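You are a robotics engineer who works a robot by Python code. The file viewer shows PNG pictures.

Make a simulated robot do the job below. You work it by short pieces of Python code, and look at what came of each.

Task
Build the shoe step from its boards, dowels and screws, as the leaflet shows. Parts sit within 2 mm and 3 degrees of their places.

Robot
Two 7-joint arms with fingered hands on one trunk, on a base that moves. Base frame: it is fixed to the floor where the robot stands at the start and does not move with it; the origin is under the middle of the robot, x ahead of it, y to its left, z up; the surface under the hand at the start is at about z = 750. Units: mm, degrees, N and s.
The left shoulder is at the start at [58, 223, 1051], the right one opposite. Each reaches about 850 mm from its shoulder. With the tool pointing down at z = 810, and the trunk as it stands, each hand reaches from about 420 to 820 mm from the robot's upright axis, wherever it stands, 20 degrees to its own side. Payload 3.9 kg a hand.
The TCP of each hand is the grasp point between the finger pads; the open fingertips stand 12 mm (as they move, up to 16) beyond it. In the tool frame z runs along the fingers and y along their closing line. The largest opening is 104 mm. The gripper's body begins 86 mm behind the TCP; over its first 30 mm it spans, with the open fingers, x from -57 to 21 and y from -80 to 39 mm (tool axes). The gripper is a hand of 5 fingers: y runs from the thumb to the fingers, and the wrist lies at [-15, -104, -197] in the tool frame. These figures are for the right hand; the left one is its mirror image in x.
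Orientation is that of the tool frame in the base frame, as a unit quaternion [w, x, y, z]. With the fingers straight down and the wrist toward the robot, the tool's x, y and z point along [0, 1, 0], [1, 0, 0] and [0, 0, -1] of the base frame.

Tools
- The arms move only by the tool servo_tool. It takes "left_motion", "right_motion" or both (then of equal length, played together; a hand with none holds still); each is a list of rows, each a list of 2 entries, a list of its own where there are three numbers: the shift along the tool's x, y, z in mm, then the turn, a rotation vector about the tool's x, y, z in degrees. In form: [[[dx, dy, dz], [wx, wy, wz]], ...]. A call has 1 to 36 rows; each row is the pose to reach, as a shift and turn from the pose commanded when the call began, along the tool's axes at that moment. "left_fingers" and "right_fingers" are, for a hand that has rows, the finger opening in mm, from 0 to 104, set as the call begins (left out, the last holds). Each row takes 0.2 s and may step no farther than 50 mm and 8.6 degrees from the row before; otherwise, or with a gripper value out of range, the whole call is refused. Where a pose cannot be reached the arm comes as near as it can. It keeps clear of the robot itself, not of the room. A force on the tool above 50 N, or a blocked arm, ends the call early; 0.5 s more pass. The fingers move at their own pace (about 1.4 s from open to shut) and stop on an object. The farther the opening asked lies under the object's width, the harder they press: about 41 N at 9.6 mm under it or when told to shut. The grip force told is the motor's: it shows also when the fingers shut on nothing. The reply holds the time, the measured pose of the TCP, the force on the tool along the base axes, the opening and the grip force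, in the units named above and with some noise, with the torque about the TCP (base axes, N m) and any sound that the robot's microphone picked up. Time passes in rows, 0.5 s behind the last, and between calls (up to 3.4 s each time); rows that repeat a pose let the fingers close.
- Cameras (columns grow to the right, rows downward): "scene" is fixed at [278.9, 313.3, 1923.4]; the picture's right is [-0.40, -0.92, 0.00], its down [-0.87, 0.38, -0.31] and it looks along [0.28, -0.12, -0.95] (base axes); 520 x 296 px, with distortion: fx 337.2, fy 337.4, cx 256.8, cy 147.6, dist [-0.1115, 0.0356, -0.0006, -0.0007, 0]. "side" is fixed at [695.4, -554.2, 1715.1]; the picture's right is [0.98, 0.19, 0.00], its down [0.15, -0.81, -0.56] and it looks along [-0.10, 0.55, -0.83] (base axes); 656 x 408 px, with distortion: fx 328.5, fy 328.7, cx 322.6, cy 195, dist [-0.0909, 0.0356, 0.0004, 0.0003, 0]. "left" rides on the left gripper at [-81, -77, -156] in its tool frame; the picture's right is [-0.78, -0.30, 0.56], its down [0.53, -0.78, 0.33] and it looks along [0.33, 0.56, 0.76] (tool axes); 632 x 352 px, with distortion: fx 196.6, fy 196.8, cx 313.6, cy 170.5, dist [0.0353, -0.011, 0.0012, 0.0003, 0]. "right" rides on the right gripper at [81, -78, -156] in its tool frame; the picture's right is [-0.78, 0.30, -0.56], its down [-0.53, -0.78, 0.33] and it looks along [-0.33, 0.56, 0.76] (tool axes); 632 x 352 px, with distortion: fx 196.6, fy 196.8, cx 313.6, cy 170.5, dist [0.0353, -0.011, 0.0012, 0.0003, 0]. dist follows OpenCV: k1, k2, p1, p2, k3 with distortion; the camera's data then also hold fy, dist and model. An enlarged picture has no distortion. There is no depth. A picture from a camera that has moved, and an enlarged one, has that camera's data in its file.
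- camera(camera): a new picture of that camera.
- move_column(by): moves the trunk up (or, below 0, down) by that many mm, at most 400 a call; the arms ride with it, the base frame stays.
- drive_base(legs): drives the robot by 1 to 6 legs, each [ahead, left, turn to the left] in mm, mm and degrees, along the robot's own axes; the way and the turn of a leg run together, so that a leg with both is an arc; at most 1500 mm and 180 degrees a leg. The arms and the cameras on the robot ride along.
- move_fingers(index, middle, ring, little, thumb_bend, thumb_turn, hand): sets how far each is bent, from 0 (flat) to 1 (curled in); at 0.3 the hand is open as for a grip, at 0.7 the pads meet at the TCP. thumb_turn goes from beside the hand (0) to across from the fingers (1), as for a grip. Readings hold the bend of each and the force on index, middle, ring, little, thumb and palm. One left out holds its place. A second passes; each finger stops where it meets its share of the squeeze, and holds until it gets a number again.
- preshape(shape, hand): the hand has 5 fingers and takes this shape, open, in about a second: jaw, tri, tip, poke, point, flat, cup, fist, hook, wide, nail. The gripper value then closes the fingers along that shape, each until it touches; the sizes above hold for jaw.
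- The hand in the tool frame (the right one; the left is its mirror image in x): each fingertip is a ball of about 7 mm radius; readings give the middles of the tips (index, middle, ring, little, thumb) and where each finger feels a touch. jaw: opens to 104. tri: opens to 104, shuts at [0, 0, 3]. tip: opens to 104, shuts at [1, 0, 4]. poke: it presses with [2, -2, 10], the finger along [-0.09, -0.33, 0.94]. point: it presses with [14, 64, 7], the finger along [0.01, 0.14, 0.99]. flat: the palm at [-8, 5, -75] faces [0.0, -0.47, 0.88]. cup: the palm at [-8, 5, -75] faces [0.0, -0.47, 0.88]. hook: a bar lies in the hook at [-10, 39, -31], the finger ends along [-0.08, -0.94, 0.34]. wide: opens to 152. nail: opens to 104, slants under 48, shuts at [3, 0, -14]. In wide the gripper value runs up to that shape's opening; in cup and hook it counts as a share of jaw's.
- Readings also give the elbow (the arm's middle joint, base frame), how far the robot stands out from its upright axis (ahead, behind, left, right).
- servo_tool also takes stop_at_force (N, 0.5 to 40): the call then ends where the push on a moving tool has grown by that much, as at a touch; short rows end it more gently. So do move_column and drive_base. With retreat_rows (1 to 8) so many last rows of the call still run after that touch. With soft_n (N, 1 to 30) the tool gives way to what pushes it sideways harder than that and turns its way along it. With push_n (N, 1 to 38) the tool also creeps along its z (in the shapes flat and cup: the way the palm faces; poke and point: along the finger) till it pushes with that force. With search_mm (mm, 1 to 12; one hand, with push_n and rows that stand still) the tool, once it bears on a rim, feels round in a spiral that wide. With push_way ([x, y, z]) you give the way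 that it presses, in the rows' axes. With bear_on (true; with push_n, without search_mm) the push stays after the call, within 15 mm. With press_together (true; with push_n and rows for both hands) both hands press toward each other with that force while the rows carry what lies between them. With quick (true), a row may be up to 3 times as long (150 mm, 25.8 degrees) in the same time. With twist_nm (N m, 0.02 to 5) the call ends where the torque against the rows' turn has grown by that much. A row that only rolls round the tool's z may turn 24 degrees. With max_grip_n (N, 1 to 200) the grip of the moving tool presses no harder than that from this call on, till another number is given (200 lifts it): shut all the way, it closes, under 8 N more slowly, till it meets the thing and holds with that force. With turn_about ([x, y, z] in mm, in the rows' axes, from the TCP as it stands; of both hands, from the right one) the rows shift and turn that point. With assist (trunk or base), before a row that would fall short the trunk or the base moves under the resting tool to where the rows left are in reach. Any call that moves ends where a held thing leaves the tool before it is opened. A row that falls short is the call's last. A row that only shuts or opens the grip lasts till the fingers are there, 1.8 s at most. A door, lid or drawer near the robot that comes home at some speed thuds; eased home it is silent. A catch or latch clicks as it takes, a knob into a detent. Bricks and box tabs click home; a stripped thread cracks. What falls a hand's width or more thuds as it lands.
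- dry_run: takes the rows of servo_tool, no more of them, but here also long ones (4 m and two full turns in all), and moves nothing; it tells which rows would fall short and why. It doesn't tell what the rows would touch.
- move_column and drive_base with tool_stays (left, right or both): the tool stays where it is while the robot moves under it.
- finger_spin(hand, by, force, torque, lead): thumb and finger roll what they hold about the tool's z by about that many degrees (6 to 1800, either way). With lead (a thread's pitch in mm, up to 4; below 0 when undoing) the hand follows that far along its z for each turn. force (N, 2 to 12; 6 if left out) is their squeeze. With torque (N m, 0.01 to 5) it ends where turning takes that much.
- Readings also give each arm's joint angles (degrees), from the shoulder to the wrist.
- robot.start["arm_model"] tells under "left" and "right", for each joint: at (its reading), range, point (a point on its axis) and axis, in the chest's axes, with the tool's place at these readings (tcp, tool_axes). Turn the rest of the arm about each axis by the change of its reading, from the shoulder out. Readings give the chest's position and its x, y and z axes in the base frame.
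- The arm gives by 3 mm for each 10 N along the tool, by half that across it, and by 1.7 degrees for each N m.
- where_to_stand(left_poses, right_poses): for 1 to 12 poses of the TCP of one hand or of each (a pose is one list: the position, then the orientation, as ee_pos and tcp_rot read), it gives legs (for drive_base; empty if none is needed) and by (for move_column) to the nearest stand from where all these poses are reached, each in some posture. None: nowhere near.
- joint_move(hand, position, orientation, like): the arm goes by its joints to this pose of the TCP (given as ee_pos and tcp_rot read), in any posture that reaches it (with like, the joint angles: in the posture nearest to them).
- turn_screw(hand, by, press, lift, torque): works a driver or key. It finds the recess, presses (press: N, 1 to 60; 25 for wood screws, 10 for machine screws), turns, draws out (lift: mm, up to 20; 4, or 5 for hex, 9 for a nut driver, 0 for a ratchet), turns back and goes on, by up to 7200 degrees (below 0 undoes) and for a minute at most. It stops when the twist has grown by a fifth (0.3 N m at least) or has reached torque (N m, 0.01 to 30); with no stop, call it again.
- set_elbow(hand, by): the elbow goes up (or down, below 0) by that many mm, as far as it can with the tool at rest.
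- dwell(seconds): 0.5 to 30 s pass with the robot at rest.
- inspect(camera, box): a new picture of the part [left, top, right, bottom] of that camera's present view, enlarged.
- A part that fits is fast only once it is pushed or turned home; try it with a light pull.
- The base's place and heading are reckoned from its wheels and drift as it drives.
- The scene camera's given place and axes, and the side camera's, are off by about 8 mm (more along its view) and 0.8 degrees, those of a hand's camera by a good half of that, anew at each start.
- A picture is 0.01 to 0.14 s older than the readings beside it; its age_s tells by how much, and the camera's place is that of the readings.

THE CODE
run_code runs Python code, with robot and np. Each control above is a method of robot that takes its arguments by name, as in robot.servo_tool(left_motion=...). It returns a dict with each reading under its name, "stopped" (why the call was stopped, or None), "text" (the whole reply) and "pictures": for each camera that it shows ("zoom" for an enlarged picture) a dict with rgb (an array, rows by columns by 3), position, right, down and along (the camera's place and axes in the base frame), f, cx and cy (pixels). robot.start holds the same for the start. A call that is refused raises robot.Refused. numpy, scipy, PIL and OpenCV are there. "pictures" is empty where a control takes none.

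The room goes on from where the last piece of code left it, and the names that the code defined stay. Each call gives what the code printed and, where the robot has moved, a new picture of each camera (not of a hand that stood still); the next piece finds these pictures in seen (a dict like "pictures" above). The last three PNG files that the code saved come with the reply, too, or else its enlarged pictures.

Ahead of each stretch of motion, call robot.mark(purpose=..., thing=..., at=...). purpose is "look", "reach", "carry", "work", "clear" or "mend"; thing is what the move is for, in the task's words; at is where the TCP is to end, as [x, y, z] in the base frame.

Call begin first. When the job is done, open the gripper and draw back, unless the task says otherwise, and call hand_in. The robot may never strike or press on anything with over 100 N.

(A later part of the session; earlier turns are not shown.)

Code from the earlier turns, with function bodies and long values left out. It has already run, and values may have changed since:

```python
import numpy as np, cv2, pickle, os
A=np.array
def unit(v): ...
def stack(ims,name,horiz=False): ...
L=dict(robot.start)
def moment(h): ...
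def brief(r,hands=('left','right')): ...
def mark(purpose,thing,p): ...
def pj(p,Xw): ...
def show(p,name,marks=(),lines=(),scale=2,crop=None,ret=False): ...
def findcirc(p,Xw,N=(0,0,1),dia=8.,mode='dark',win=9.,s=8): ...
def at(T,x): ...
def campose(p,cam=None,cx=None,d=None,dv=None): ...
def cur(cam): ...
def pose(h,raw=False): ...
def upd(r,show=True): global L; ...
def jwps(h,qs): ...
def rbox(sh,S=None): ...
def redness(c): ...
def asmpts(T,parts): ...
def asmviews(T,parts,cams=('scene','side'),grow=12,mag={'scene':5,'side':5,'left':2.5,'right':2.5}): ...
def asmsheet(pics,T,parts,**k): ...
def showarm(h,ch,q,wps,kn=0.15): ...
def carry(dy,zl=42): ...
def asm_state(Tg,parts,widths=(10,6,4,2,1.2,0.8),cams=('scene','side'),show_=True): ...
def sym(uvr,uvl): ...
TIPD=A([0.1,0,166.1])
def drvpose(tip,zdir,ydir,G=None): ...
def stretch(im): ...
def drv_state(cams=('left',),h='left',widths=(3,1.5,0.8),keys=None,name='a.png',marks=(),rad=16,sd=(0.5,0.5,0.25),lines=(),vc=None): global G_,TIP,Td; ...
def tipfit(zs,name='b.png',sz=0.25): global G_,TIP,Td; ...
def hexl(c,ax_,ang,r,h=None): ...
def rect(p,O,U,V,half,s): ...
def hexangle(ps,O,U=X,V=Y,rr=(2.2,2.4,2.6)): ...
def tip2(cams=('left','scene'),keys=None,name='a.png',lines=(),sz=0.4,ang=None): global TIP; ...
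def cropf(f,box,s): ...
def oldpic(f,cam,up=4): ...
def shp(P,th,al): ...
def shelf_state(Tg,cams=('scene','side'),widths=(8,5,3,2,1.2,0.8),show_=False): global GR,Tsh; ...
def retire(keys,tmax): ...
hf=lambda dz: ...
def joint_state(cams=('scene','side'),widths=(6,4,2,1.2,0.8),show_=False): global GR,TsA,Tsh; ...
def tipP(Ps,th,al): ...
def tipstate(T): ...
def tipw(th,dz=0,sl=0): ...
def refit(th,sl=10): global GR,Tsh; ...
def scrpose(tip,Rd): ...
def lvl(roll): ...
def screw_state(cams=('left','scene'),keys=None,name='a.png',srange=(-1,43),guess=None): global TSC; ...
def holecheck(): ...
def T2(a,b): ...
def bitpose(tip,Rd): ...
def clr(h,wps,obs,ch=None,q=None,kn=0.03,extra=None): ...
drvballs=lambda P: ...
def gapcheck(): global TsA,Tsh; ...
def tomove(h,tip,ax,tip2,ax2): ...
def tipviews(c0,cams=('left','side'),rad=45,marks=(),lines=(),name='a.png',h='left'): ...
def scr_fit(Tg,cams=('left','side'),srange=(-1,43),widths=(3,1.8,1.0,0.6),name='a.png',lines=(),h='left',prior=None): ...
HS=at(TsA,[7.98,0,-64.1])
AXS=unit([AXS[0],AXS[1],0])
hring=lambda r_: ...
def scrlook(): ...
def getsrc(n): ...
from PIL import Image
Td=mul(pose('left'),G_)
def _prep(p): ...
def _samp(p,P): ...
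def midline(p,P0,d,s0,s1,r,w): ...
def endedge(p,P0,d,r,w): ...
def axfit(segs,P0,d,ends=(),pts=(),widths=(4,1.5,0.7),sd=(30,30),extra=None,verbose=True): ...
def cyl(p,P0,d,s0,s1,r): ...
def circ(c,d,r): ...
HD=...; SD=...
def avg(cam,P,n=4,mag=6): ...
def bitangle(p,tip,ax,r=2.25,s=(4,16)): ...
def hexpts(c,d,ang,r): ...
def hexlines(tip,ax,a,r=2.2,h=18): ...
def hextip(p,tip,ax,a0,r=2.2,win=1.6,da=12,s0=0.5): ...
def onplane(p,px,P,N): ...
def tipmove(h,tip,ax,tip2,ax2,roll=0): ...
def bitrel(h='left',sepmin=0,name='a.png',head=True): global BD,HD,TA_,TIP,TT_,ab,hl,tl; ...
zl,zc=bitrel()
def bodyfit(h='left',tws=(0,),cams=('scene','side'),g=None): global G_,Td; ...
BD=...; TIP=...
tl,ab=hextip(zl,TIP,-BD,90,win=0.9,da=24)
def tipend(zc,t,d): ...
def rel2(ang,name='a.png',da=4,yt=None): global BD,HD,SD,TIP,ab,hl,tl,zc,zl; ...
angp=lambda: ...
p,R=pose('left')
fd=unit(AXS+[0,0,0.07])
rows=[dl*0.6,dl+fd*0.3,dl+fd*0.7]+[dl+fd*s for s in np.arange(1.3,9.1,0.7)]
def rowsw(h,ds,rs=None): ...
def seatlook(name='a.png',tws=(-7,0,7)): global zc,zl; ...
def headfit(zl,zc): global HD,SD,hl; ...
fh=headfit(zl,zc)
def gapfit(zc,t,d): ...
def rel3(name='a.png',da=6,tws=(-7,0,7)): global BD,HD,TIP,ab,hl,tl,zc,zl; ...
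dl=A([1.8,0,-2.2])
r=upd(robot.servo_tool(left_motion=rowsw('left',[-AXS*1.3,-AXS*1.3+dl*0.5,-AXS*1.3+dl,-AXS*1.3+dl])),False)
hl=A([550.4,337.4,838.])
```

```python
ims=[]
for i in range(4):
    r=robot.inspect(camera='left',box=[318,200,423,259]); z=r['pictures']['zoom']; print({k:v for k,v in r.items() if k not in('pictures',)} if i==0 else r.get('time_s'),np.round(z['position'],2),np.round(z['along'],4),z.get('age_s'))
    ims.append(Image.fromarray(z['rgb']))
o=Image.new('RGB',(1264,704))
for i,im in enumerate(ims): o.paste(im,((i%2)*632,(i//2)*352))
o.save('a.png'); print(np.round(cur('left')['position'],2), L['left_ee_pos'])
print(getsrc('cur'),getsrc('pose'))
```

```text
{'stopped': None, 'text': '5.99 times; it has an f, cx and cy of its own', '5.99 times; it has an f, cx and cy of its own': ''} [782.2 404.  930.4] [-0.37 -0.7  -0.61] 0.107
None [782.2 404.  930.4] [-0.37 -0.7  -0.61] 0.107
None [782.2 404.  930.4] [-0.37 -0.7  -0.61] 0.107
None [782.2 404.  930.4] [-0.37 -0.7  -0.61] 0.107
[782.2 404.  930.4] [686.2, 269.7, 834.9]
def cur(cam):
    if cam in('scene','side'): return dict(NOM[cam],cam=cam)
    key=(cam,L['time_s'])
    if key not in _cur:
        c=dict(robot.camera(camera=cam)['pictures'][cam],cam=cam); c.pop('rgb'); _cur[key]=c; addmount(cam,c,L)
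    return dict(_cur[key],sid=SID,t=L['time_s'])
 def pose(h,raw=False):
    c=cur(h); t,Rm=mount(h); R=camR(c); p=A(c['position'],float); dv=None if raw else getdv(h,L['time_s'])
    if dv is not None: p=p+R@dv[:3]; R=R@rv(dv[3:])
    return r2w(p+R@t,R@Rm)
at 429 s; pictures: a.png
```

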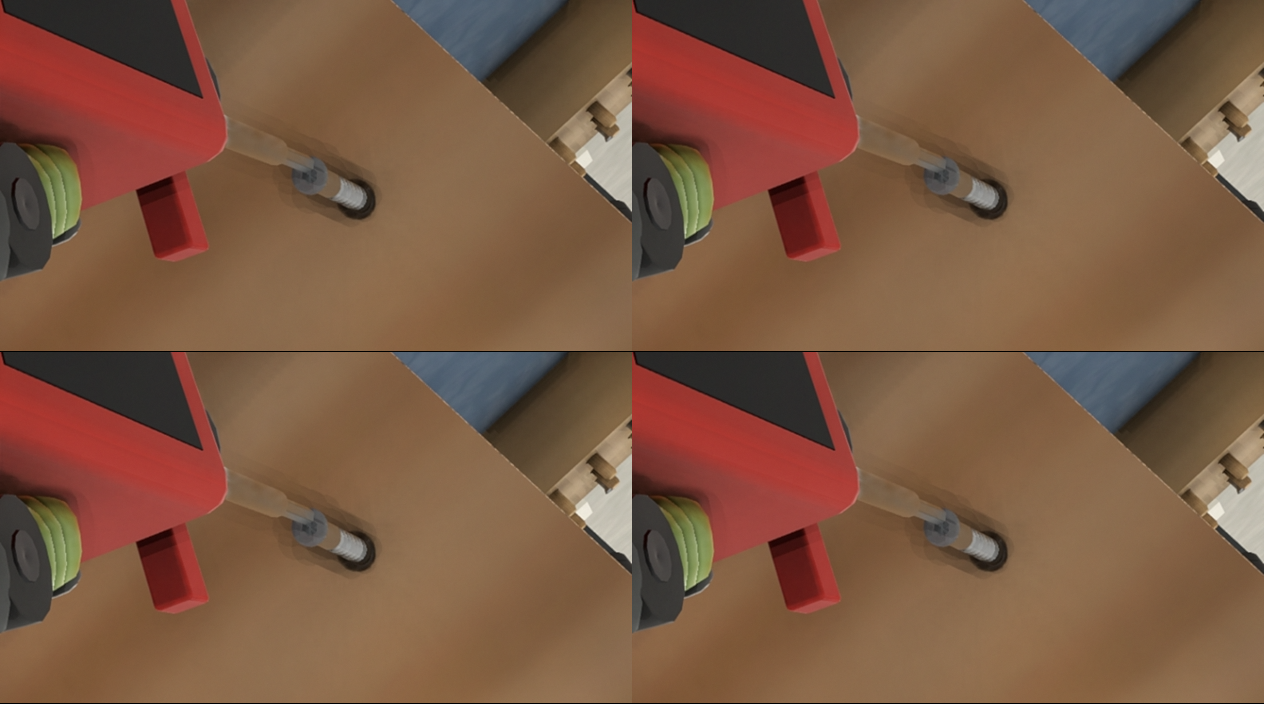

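```python
def rel3(name='a.png',da=10,tws=(-7,0,7),win=4.0):
    global tl,hl,ab,HD,TIP,BD,zl,zc
    bodyfit(tws=tws); t=at(Td,TIPD+[0,0,0.5]); BD=-Td[1][:,2]; zl=avg('left',t,4); zc=avg('scene',t+BD*15,4)
    TIP,BD=axfit([(zc,3,10,2.25),(zc,10,18,2.25),(zc,28,45,3.5),(zc,45,62,3.5),(zc,62,80,3.5)],t,BD,widths=(2.5,1.0),sd=(1,0.2),verbose=False)
    TIP,gap,lo=gapfit(zc,TIP,BD)
    tl,ab=hextip(zl,TIP,-BD,angp()+3,win=win,da=da)
    fh=findcirc(zl,hl,N=SD,dia=10.1,mode='screw',win=9.5); hl=onplane(zl,fh[0],TIP-BD*gap,SD); HD=hl.copy(); e=hl-tl; lat=e-AXS*(e@AXS)
    ml=midline(zc,HD,SD,3,12,3.5,2.5); mb=midline(zc,TIP,BD,3,14,2.3,1.2); n_=ml[1]
    print('  gap %.2f (dark %.0f) tip'%(gap,lo),tl.round(2),'ang %.0f'%ab,'head',hl.round(2),np.round(fh[2:4],2),'lateral',lat.round(2),'| across scene view: scene %.2f left %.2f'%((ml[0]-SD*7.5-(mb[0]-BD*8.5))@n_,e@n_))
    stack([stretch(show(zl,None,crop=(tl,45),scale=6)),show(zl,None,lines=hexlines(tl,-BD,ab)+[circ(hl,SD,5)],crop=(tl,45),scale=6),show(zc,None,crop=(tl,30),scale=9,marks=[tl,hl])],name,True); return lat,gap
SD=unit(AXS+[0,0,0.08]); dl=A([-1.9,0,2.0])+AXS*0.9
r=upd(robot.servo_tool(left_motion=rowsw('left',[dl*0.3,dl*0.7,dl,dl,dl,dl])),False); brief(r,['left']); print(L['left_fingertips'],L['left_finger forces'])
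hl=A([550.,337.,839.6]); lat,gap=rel3()
```

```text
t=430.1 stopped=None | left joints allow a turn about the tool's z of: [240.0, -110.0] | stops so far: 1, the hardest at 52 N
  L [539.4 496.9 838.6] z [ 0.08 -1.    0.03] y [ 0.3  -0.   -0.95] F [ 0.1  0.8 -3.1] M [ 0.04 -0.    0.02] gap 27.7 grip 41.0 q [ 55  66 -64 111 113 -39 104]
[[-9.7, 25.3, 3.8], [10.9, 26.9, 3.7], [28.3, 18.6, -0.6], [43.0, 21.1, -11.4], [-4.2, -23.7, 3.1]] [23.8, 13.7, 0.0, 0.1, 34.6, 0.0]
  driver in tool [-4.9  0.8 -6.7] [-2.4  0.7  3.9] [(0.37, 1), (0.39, 4), (0.37, 4)]
  gap 4.00 (dark 70) tip [553.1  337.67 840.21] ang 91 head [548.51 333.85 839.07] [9.88 0.4 ] lateral [-4.77 -0.25 -1.14] | across scene view: scene -2.99 left -4.98
at 430 s; pictures: scene, side, a.png
```

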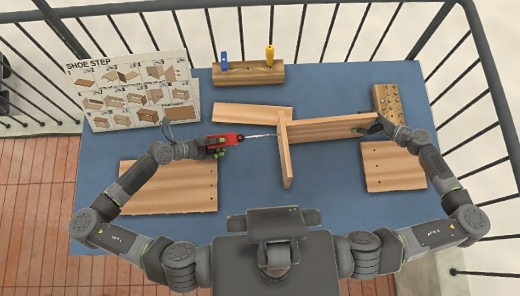

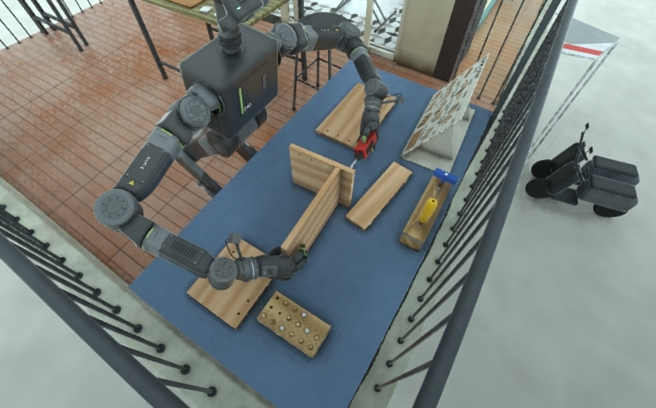

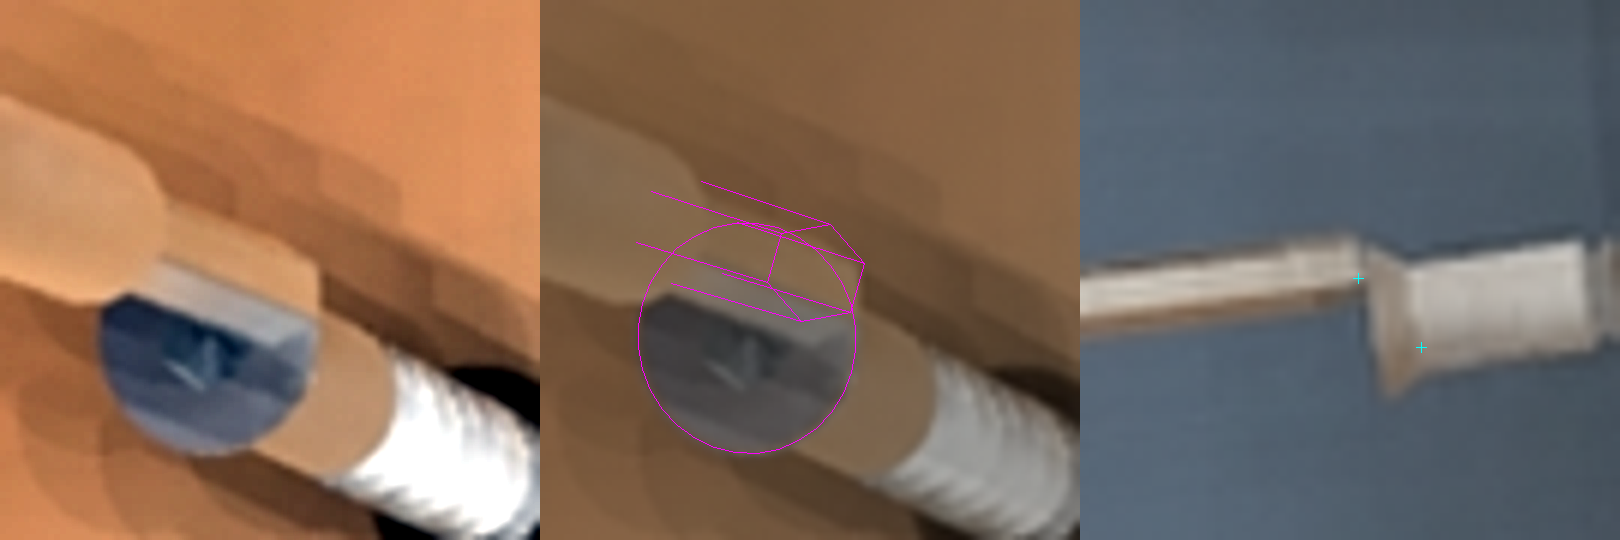

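```python
dl=-AXS*2.0
r=upd(robot.servo_tool(left_motion=rowsw('left',[dl]*8),max_grip_n=20),False); brief(r,['left']); print(L['left_fingertips'],L['left_finger forces'],L['left_bend'])
hl=A([550.,337.,839.6]); HD=hl.copy(); lat,gap=rel3(win=2.5)
```

```text
t=431.8 stopped=None | left joints allow a turn about the tool's z of: [240.0, -110.0] | stops so far: 1, the hardest at 52 N
  L [539.2 499.3 838. ] z [ 0.08 -1.    0.02] y [ 0.3   0.   -0.95] F [ 0.2 -0.2 -3.2] M [ 0.02 -0.    0.  ] gap 32.1 grip 19.6 q [ 55  66 -64 111 113 -39 104]
[[-7.1, 26.3, 3.1], [12.0, 24.9, 3.6], [28.3, 18.6, -0.6], [43.0, 21.1, -11.4], [-1.9, -25.1, 3.1]] [12.0, 9.0, 0.1, 0.0, 18.0, 0.0] [0.55, 0.56, 0.62, 0.62, 0.57, 1.0]
  driver in tool [-3.4 -0.7 -6.3] [-1.9  2.   3.6] [(0.37, 1), (0.37, 4), (0.37, 4)]
  gap 2.25 (dark 32) tip [547.23 339.29 837.42] ang 75 head [548.96 337.39 838.92] [9.99 0.29] lateral [1.62 0.08 1.5 ] | across scene view: scene 2.28 left 1.98
at 432 s; pictures: scene, left, side, a.png
```

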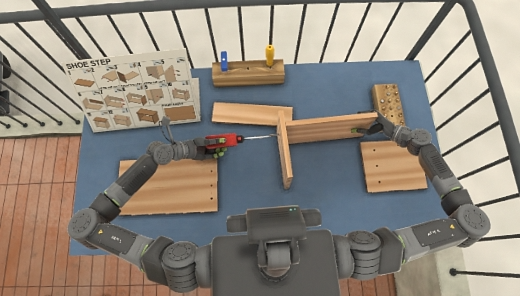

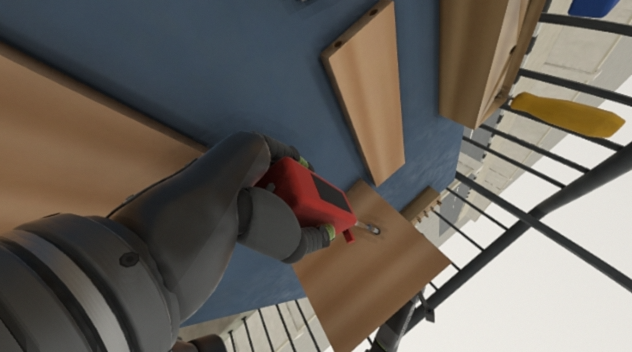

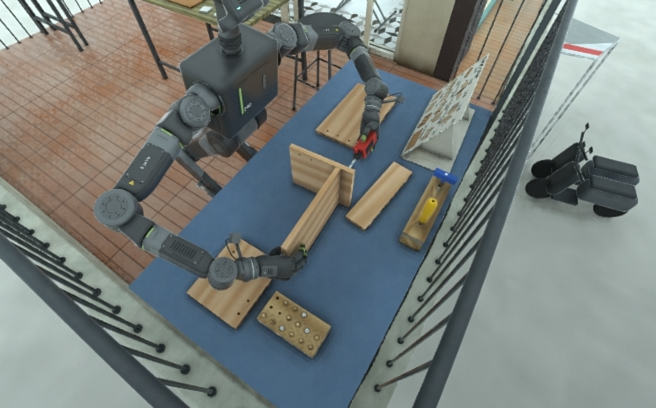

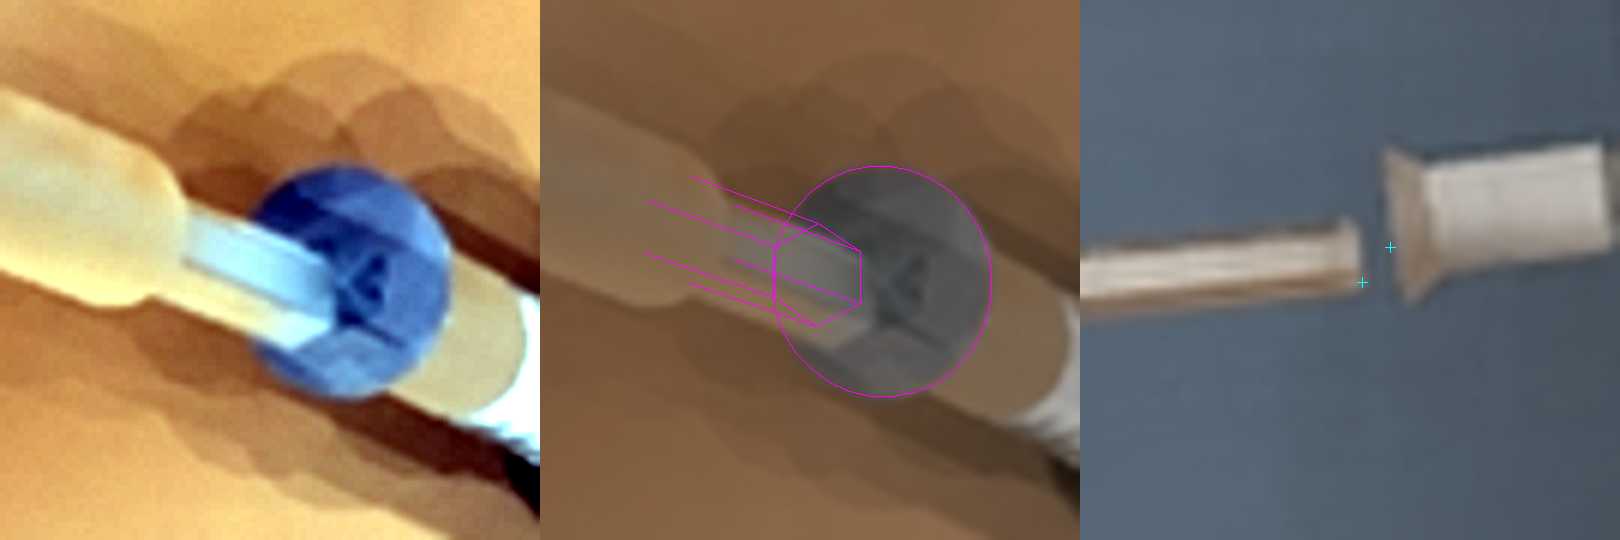

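```python
open('/workdir/runs/start0/lib18.py','w').write('''
def hextip(p,tip,ax,a0,r=2.2,win=1.6,da=12,s0=0.5,step=0.07):
    _prep(p); f=p['_f']; gx=cv2.Sobel(f,cv2.CV_32F,1,0); gy=cv2.Sobel(f,cv2.CV_32F,0,1); v=unit(tip-p['pose'][0]); n=unit(np.cross(ax,v)); m=np.cross(n,ax); best=(-1,)
    g=np.arange(-win,win+.01,step); off=(g[:,None,None]*n+g[None,:,None]*m).reshape(-1,3); du=pj(p,tip+off)-pj(p,tip)
    def ed(P):
        u=pj(p,P); t=unit(u[-1]-u[0]); uv=(u[None]+du[:,None]).astype(np.float32)
        G=cv2.remap(gx,uv[...,0],uv[...,1],cv2.INTER_LINEAR)*t[1]-cv2.remap(gy,uv[...,0],uv[...,1],cv2.INTER_LINEAR)*t[0]
        return np.log(3+np.linalg.norm(G.mean(1),axis=-1))
    for a in a0+np.arange(-da,da+1,2.):
        H=hexpts(tip,ax,a,r)[:6]; oo=(H-tip)@n; vis=np.where(((H-tip)@v<-0.1)|(oo==oo.max())|(oo==oo.min()))[0]; vis=vis[np.argsort(oo[vis])]
        lo=[ed(H[i]-np.linspace(a_,b_,6)[:,None]*ax) for i in vis for a_,b_ in ((1,7),(12,19))]; en=[ed(H[i]+(H[j]-H[i])*np.linspace(.15,.85,6)[:,None]) for i,j in zip(vis[:-1],vis[1:])]; we=[oo[j]-oo[i] for i,j in zip(vis[:-1],vis[1:])]
        sc=np.mean(lo,0)*1.5+np.average(en,0,we); k=sc.argmax()
        if sc[k]>best[0]: best=(sc[k],a,tip+off[k])
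    return best[2],best[1]
''')
exec(open('/workdir/runs/start0/lib18.py').read())
t_,a_=hextip(zl,TIP,-BD,75,win=2.5,da=10); print('check on last picture',(hl-t_).round(2),a_)
dl=A([1.87,0,0.2])+AXS*1.0
r=upd(robot.servo_tool(left_motion=rowsw('left',[dl*0.3,dl*0.7,dl,dl,dl,dl])),False); brief(r,['left']); print(L['left_fingertips'],L['left_finger forces'])
lat,gap=rel3(win=3)
```

```text
check on last picture [ 1.43 -1.9   0.94] 85.0
t=433.1 stopped=None | left joints allow a turn about the tool's z of: [240.0, -110.0] | stops so far: 1, the hardest at 52 N
  L [542.8 497.  837.2] z [ 0.08 -1.    0.02] y [ 0.3   0.   -0.95] F [ 0.2 -0.8 -4.1] M [ 0.03 -0.04  0.04] gap 32.3 grip 20.1 q [ 55  66 -64 111 113 -39 104]
[[-6.6, 25.6, 4.5], [11.2, 25.5, 4.3], [28.3, 18.6, -0.6], [43.0, 21.1, -11.4], [-0.6, -26.3, 4.0]] [11.7, 8.9, 0.1, 0.0, 17.4, 0.0]
  driver in tool [-1.2 -0.8 -7.3] [0.1 2.  1. ] [(0.36, 1), (0.36, 1), (0.36, 4)]
  gap 1.70 (dark 44) tip [549.75 338.49 838.22] ang 75 head [550.21 336.74 838.65] [9.89 0.32] lateral [0.36 0.02 0.43] | across scene view: scene 1.37 left 0.44
at 433 s; pictures: scene, side, a.png
```

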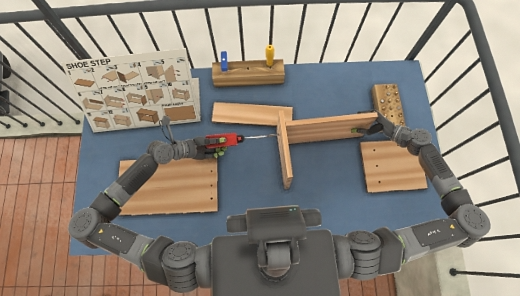

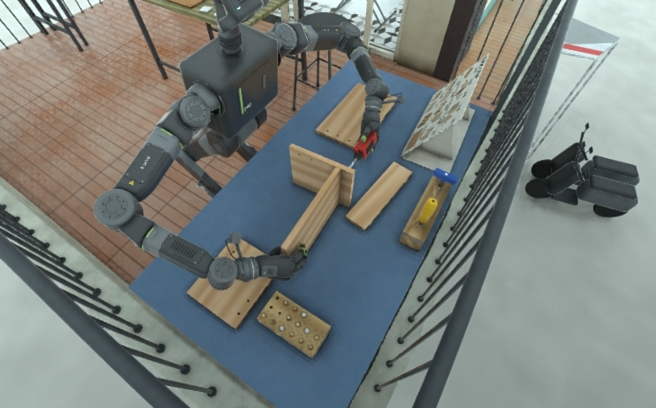

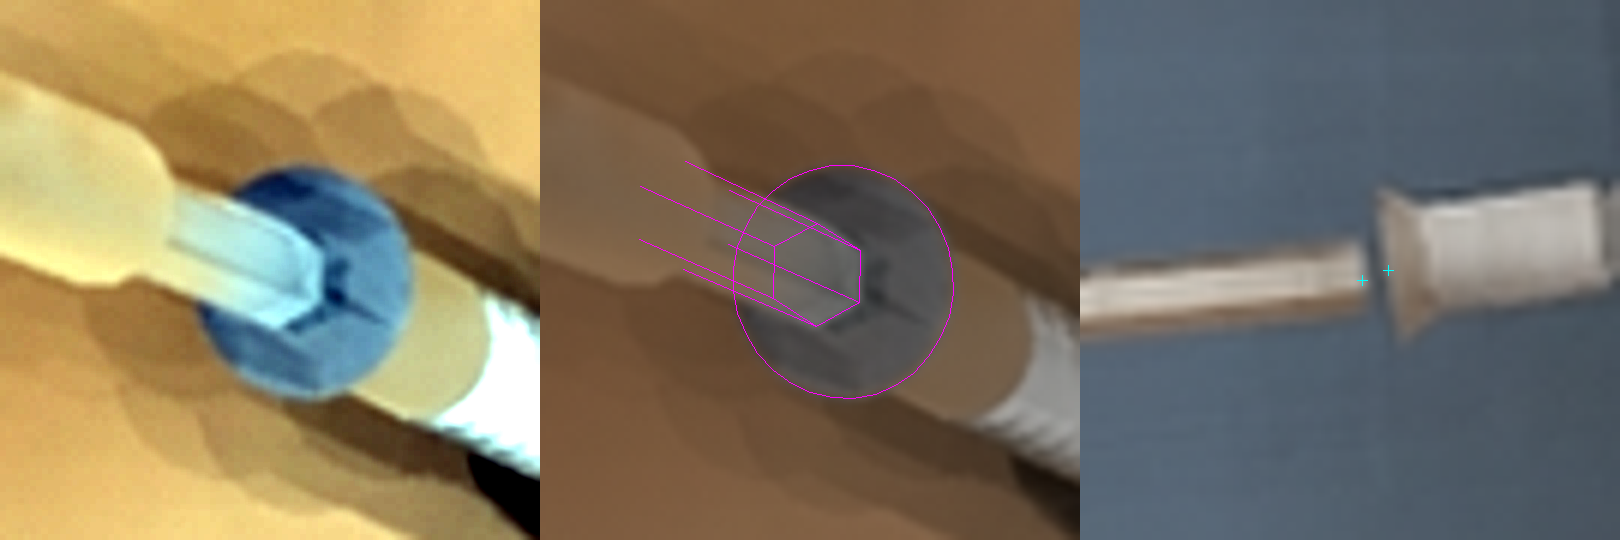

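```python
p,R=pose('left'); dl=A([0.42,0,0.4]); fd=unit(AXS+[0,0,0.02])
rows=[dl+fd*0.3,dl+fd*0.8]+[dl+fd*s for s in np.arange(1.4,8.1,0.6)]
mark('work','screw: set the bit into its socket',p+fd*6)
r=upd(robot.servo_tool(left_motion=rowsw('left',rows),stop_at_force=3),False); brief(r,['left'])
print('moved',(pose('left')[0]-p).round(2),L['left_fingertips'],L['left_finger forces'])
t=seatlook()
```

```text
t=436.3 stopped=None | left joints allow a turn about the tool's z of: [240.0, -110.0] | stops so far: 1, the hardest at 52 N
  L [542.4 490.4 838. ] z [ 0.08 -1.    0.02] y [ 0.3   0.   -0.95] F [-0.5  0.9 -2.5] M [-0.05 -0.02 -0.04] gap 32.7 grip 19.9 q [ 55  65 -64 111 111 -39 106]
moved [-0.32 -6.57  0.76] [[-6.6, 25.6, 4.5], [11.2, 25.7, 4.0], [28.3, 18.6, -0.6], [43.0, 21.1, -11.4], [-0.6, -26.3, 4.0]] [11.6, 8.7, 0.0, 0.1, 17.7, 0.0]
  driver in tool [-2.3 -0.8 -8. ] [-0.7  1.8  3.8] [(0.36, 1), (0.36, 1), (0.36, 4)]
  tip by body [552.21 332.13 839.64] to face 28.6 axis [ 0.05 -1.    0.  ]
at 436 s; pictures: scene, left, side, a.png
```

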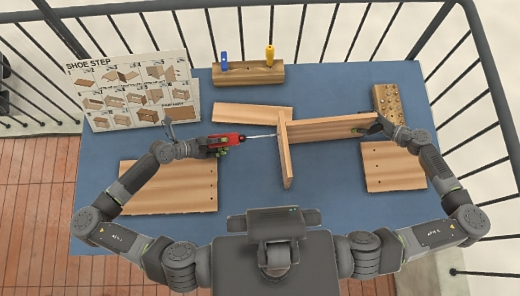

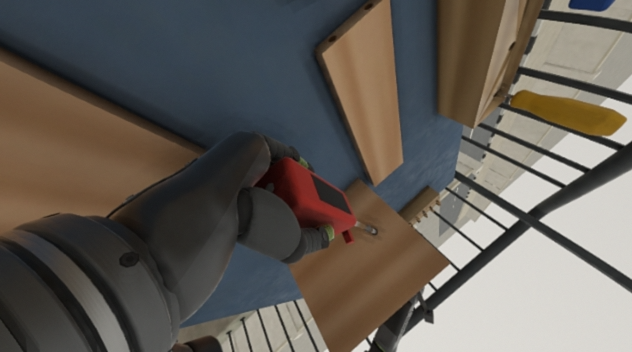

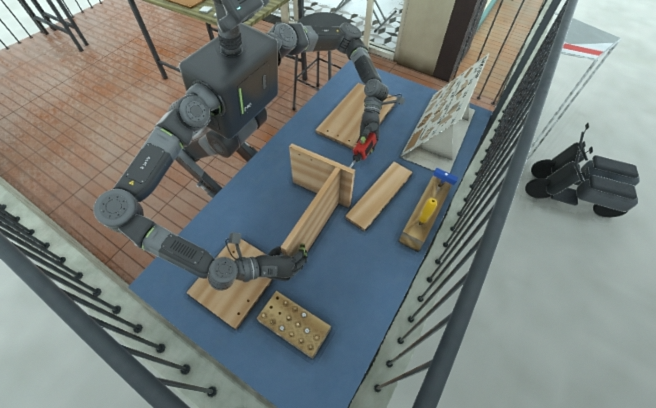

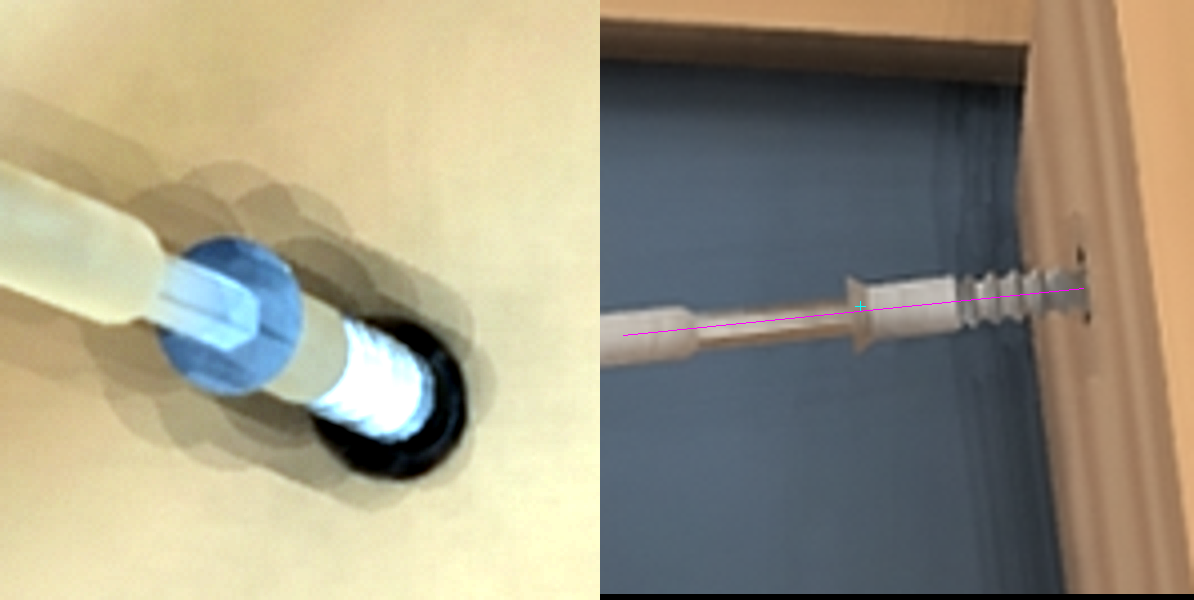

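```python
def offaxis(out,zl=None,zc=None,name='b.png'):
    zl=zl or avg('left',HS-AXS*out*0.6,3); zc=zc or avg('scene',HS-AXS*out*0.6,3)
    g=HS-AXS*out; t=at(Td,TIPD); g=g+(t-g)-AXS*((t-g)@AXS)
    ce=[endedge(zc,HS-AXS*out+unit(np.cross(AXS,HS-campose(zc)[0]))*s*3.8,AXS,1.0,2.5) for s in (-1,1)]; outs=[float((HS-c)@AXS) for c,m in ce]; out=np.mean(outs)
    fh=findcirc(zl,g,N=AXS,dia=10.1,mode='screw',win=10); fo=findcirc(zl,HS,N=AXS,dia=10.9,mode='dark',win=9.5)
    h_=onplane(zl,fh[0],HS-AXS*out,AXS); e=h_-fo[1]; e-=AXS*(e@AXS)
    ml=midline(zc,HS-AXS*out,AXS,3,min(12,out-2),3.5,3)
    print('  head out',np.round(outs,1),'off axis',e.round(2),'scene across %.2f left %.2f'%((ml[0]-HS)@ml[1],e@ml[1]),'dias',round(fh[2],1),round(fo[2],1))
    stack([show(zl,None,lines=[circ(h_,AXS,5),circ(fo[1],AXS,5.4)],crop=(HS-AXS*out*0.5,60),scale=5)],name); return e,out
e,out=offaxis(30.5,zl,zc)
```

```text
head out [30.8 31.2] off axis [ 0.54  0.03 -2.58] scene across -0.20 left -0.38 dias 9.9 11.1
at 436 s; pictures: b.png
```

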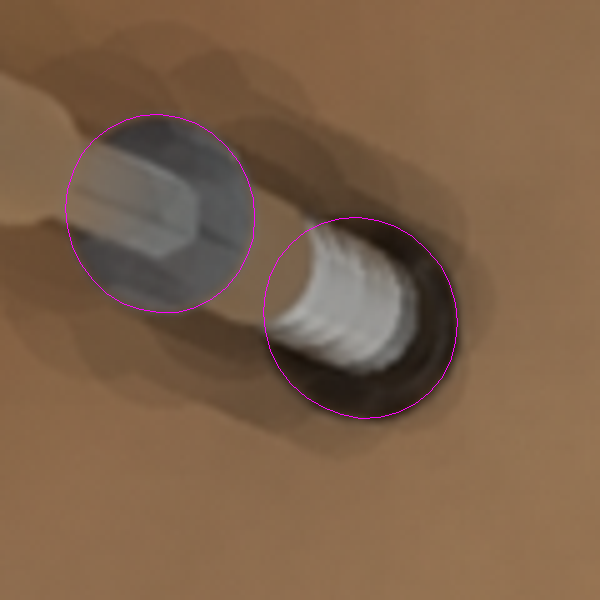

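```python
p,R=pose('left'); dl=A([-0.5,0,2.6])
rows=[dl*0.35+AXS*0.4,dl*0.7+AXS*0.8,dl+AXS*1.2]+[dl+AXS*s for s in np.arange(1.8,8.1,0.6)]
mark('work','screw through the left side into the shelf',p+AXS*32)
r=upd(robot.servo_tool(left_motion=rowsw('left',rows),stop_at_force=5,max_grip_n=33),False); brief(r)
print('moved',(pose('left')[0]-p).round(2),L['left_fingertips'],L['left_finger forces'])
t=seatlook(); e,out=offaxis(29.5,zl,zc)
```

```text
t=438.8 stopped=stopped in row 10 (left hand): the force on the tool changed by as much as was asked; the commanded pose now lies on the row's line, as far along as the tool got | left joints allow a turn about the tool's z of: [240.0, -110.0] | stops so far: 1, the hardest at 52 N | stopped in row 10 (left hand): the force on the tool changed by as much as was asked; the commanded pose now lies on the row's line, as far along as the tool got
  L [542.8 488.3 842.5] z [ 0.08 -1.    0.02] y [ 0.3   0.   -0.95] F [-0.7  1.6 -3.2] M [ 0.03  0.01 -0.02] gap 28.7 grip 33.1 q [ 56  65 -64 112 111 -39 107]
  R [565.3  41.3 848.6] z [-0.03  0.86 -0.51] y [0.98 0.11 0.14] F [ 0.8 -1.1 -5.2] M [-0.02 -0.08  0.03] gap 6.6 grip 40.7 q [ 45  81 -56  92 165 -40 -34]
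moved [ 0.38 -2.07  4.49] [[-5.2, 26.0, 4.0], [11.2, 25.7, 4.0], [27.7, 16.2, -0.4], [43.4, 19.2, -12.4], [-0.6, -24.6, 3.5]] [19.7, 12.6, 0.6, 0.0, 29.1, 0.0]
  driver in tool [-0.4  0.3 -7. ] [-1.7  2.   3.9] [(0.37, 1), (0.38, 4), (0.39, 4)]
  tip by body [551.71 328.97 839.55] to face 25.5 axis [ 0.05 -1.   -0.01]
  head out [29.4 29.3] off axis [-1.   -0.05 -1.62] scene across -0.90 left -1.50 dias 9.8 11.1
at 439 s; pictures: scene, left, side, a.png, b.png
```

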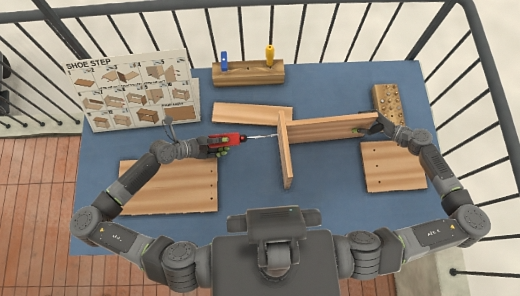

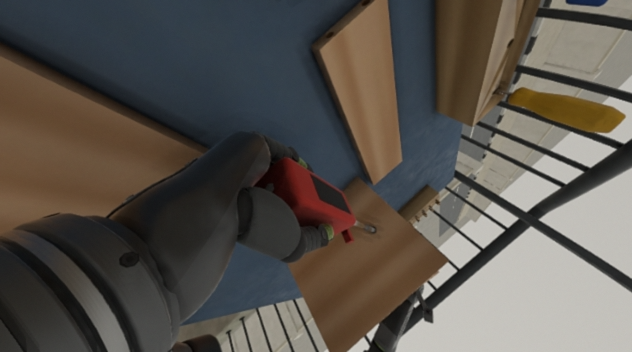

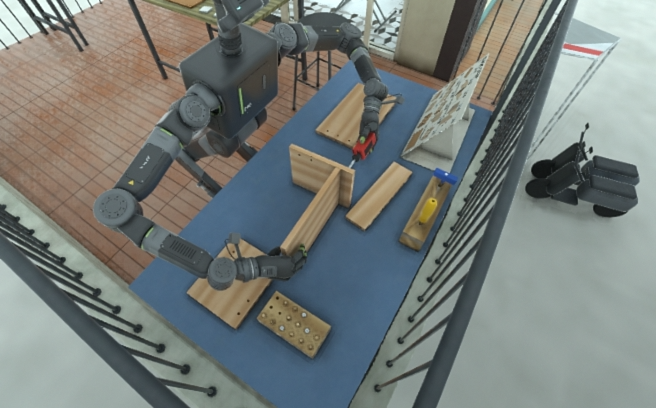

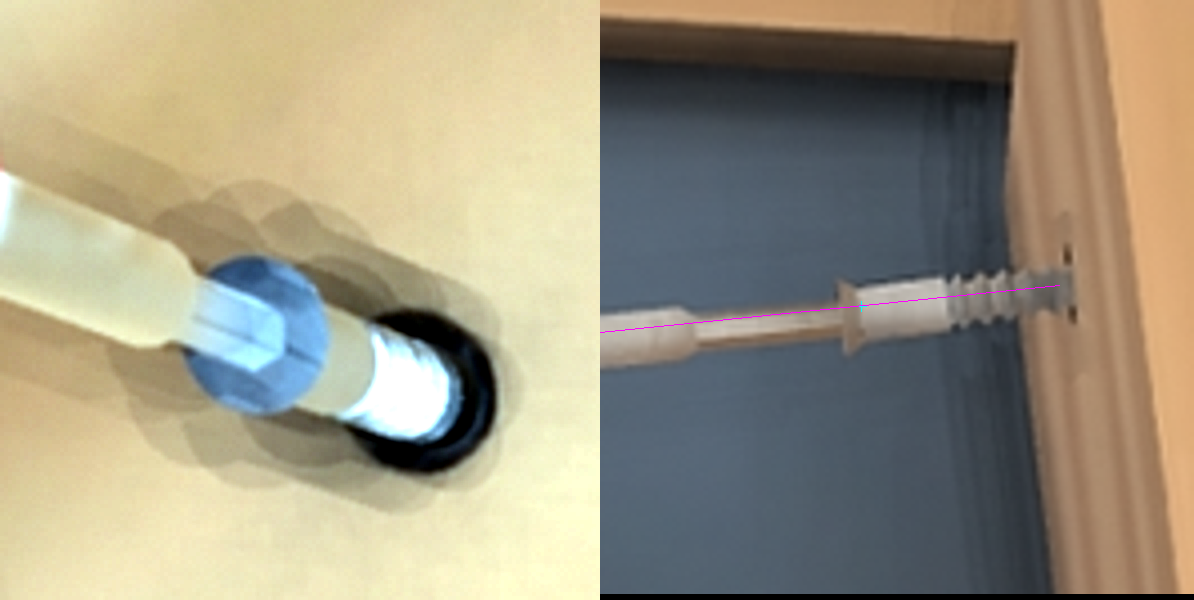

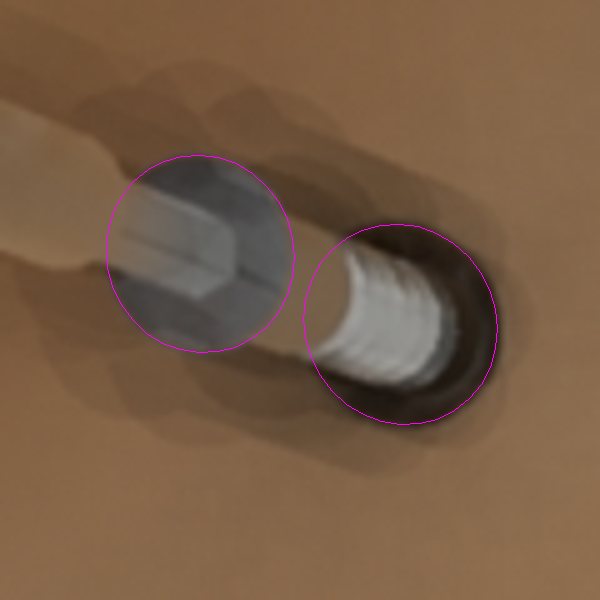

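```python
p,R=pose('left'); dl=A([0.8,0,1.5])
rows=[dl*0.5+AXS*1.5,dl+AXS*3.5,dl+AXS*5.5,dl+AXS*7,dl+AXS*7,dl+AXS*5,dl+AXS*3.5,dl+AXS*3.5,dl+AXS*3.5]
r=upd(robot.servo_tool(left_motion=rowsw('left',rows)),False); brief(r)
print('moved',(pose('left')[0]-p).round(2),L['left_fingertips'],L['left_finger forces'])
t=seatlook(tws=(-25,-15,-7,0,7)); e,out=offaxis(28.5,zl,zc)
```

```text
t=440.8 stopped=None | left joints allow a turn about the tool's z of: [250.0, -110.0] | stops so far: 1, the hardest at 52 N
  L [543.  484.2 843.4] z [ 0.08 -1.    0.02] y [ 0.3   0.   -0.95] F [-0.5  1.7 -3.3] M [ 0.02  0.24 -0.01] gap 28.4 grip 32.6 q [ 56  64 -64 112 110 -39 108]
  R [567.   39.4 847.9] z [-0.02  0.86 -0.51] y [0.98 0.11 0.14] F [-0.4 -3.5 -2.9] M [-0.05 -0.06  0.06] gap 6.6 grip 41.0 q [ 45  81 -56  92 165 -40 -34]
moved [ 0.19 -4.11  0.97] [[-6.6, 26.1, 4.0], [12.5, 25.6, 4.1], [27.7, 16.2, -0.4], [43.4, 19.2, -12.4], [-3.0, -25.1, 2.9]] [22.0, 13.3, 0.2, 0.0, 31.9, 0.0]
  driver in tool [-3.5 -0.5 -6.7] [-2.   2.4  2. ] [(0.38, 2), (0.38, 2), (0.38, 2), (0.38, 2), (0.38, 4)]
  tip by body [553.55 324.84 840.75] to face 21.3 axis [ 0.05 -1.   -0.02]
  head out [25.5 31.4] off axis [ 0.25  0.01 -0.27] scene across 0.90 left 0.15 dias 9.8 11.1
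at 441 s; pictures: scene, left, side, a.png, b.png
```

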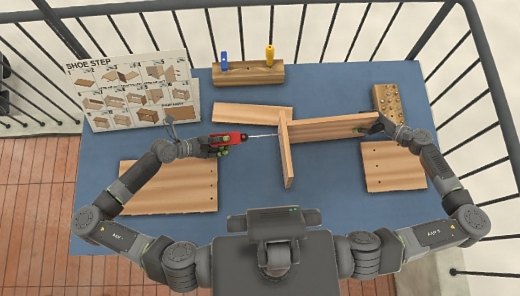

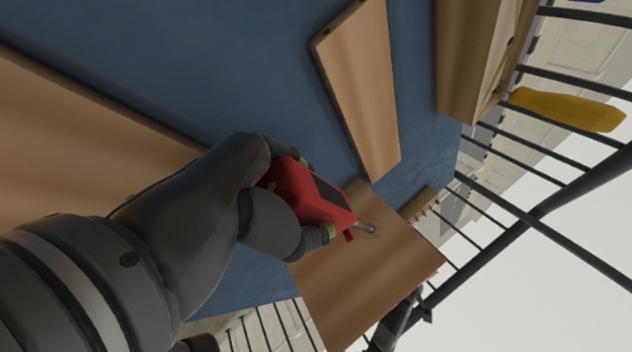

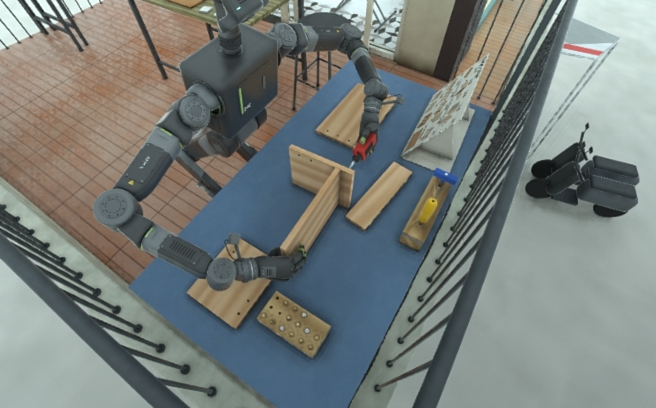

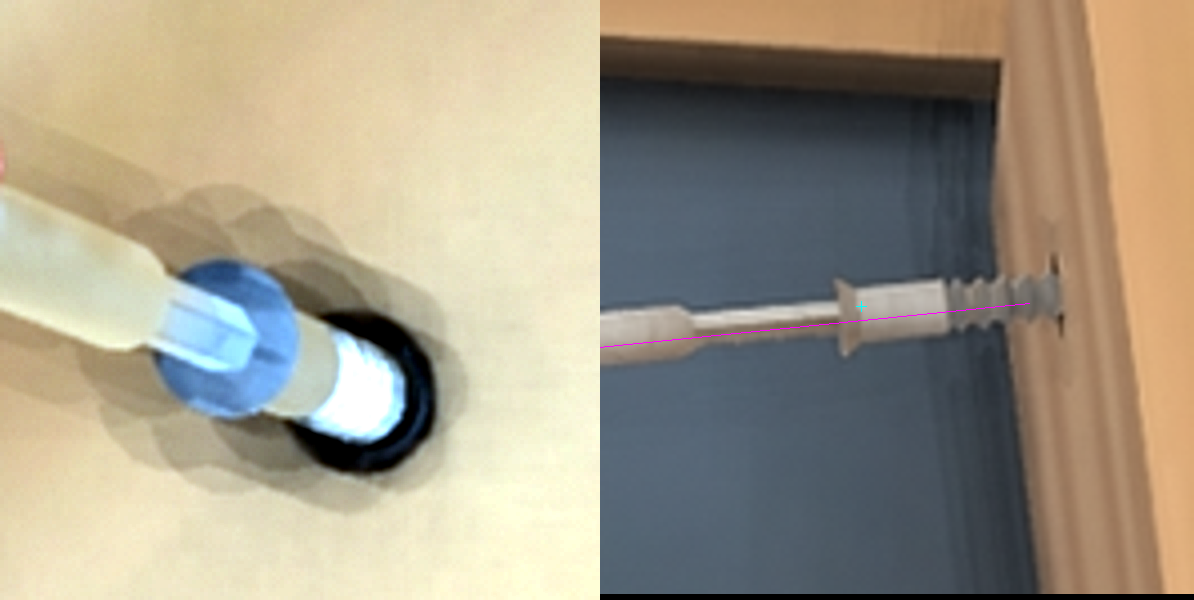

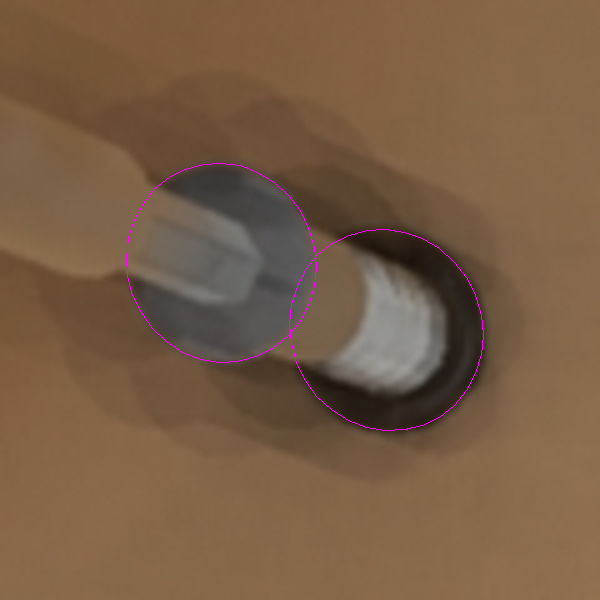

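```python
def headout(zc,g):
    """head face to board face, along the axis, in the scene picture"""
    _prep(zc); n=unit(np.cross(AXS,HS-zc['pose'][0])); o=np.arange(-g-14,14,0.1); out=[]
    im,_=_samp(zc,HS+np.linspace(-6.5,6.5,27)[:,None,None]*n+o[None,:,None]*AXS); return im,o
def burst(adv,back=3.0,v=1.5,pre=(),lat=(0,0,0),**kw):
    p,R=pose('left'); lat=A(lat,float); n=int(np.ceil(adv/v)); rows=[lat*min(1,(i+1)/2)+AXS*adv*(i+1)/n for i in range(n)]; e=rows[-1]
    rows+=[e,e-AXS*back*0.6,e-AXS*back,e-AXS*back,e-AXS*back]
    r=upd(robot.servo_tool(left_motion=rowsw('left',rows),**kw),False); brief(r)
    print('moved %.2f'%((pose('left')[0]-p)@AXS),'twist %.2f'%(-moment('left')@AXS),L['left_fingertips'],L['left_finger forces']); return r
r=burst(10,back=3)
t=seatlook(tws=(-25,-15,-7,0,7))
```

```text
t=443.6 stopped=None | left joints allow a turn about the tool's z of: [50.0, -110.0] | stops so far: 1, the hardest at 52 N
  L [543.5 478.9 842.7] z [ 0.08 -1.    0.03] y [ 0.29 -0.   -0.96] F [-0.8  5.6 -4. ] M [ 0.01  0.27 -0.03] gap 28.4 grip 32.8 q [ 56  64 -65 111 109 -39 110]
  R [566.8  37.4 847.7] z [-0.02  0.86 -0.51] y [0.98 0.11 0.14] F [-0.3 -6.3 -3.6] M [-0.09 -0.08  0.  ] gap 6.6 grip 41.0 q [ 45  81 -56  92 165 -40 -34]
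moved 5.31 twist 0.27 [[-5.7, 25.9, 4.0], [11.7, 25.7, 4.1], [27.7, 16.2, -0.4], [43.4, 19.2, -12.4], [-0.8, -23.6, 3.2]] [21.2, 12.9, 0.6, 0.1, 30.7, 0.0]
  driver in tool [-2.3  1.5 -7.8] [-0.1  2.2 -4.7] [(0.39, 2), (0.39, 2), (0.37, 2), (0.39, 2), (0.42, -5)]
  tip by body [552.4  320.48 843.97] to face 17.0 axis [ 0.04 -1.    0.01]
at 446 s; pictures: scene, left, side, a.png
```

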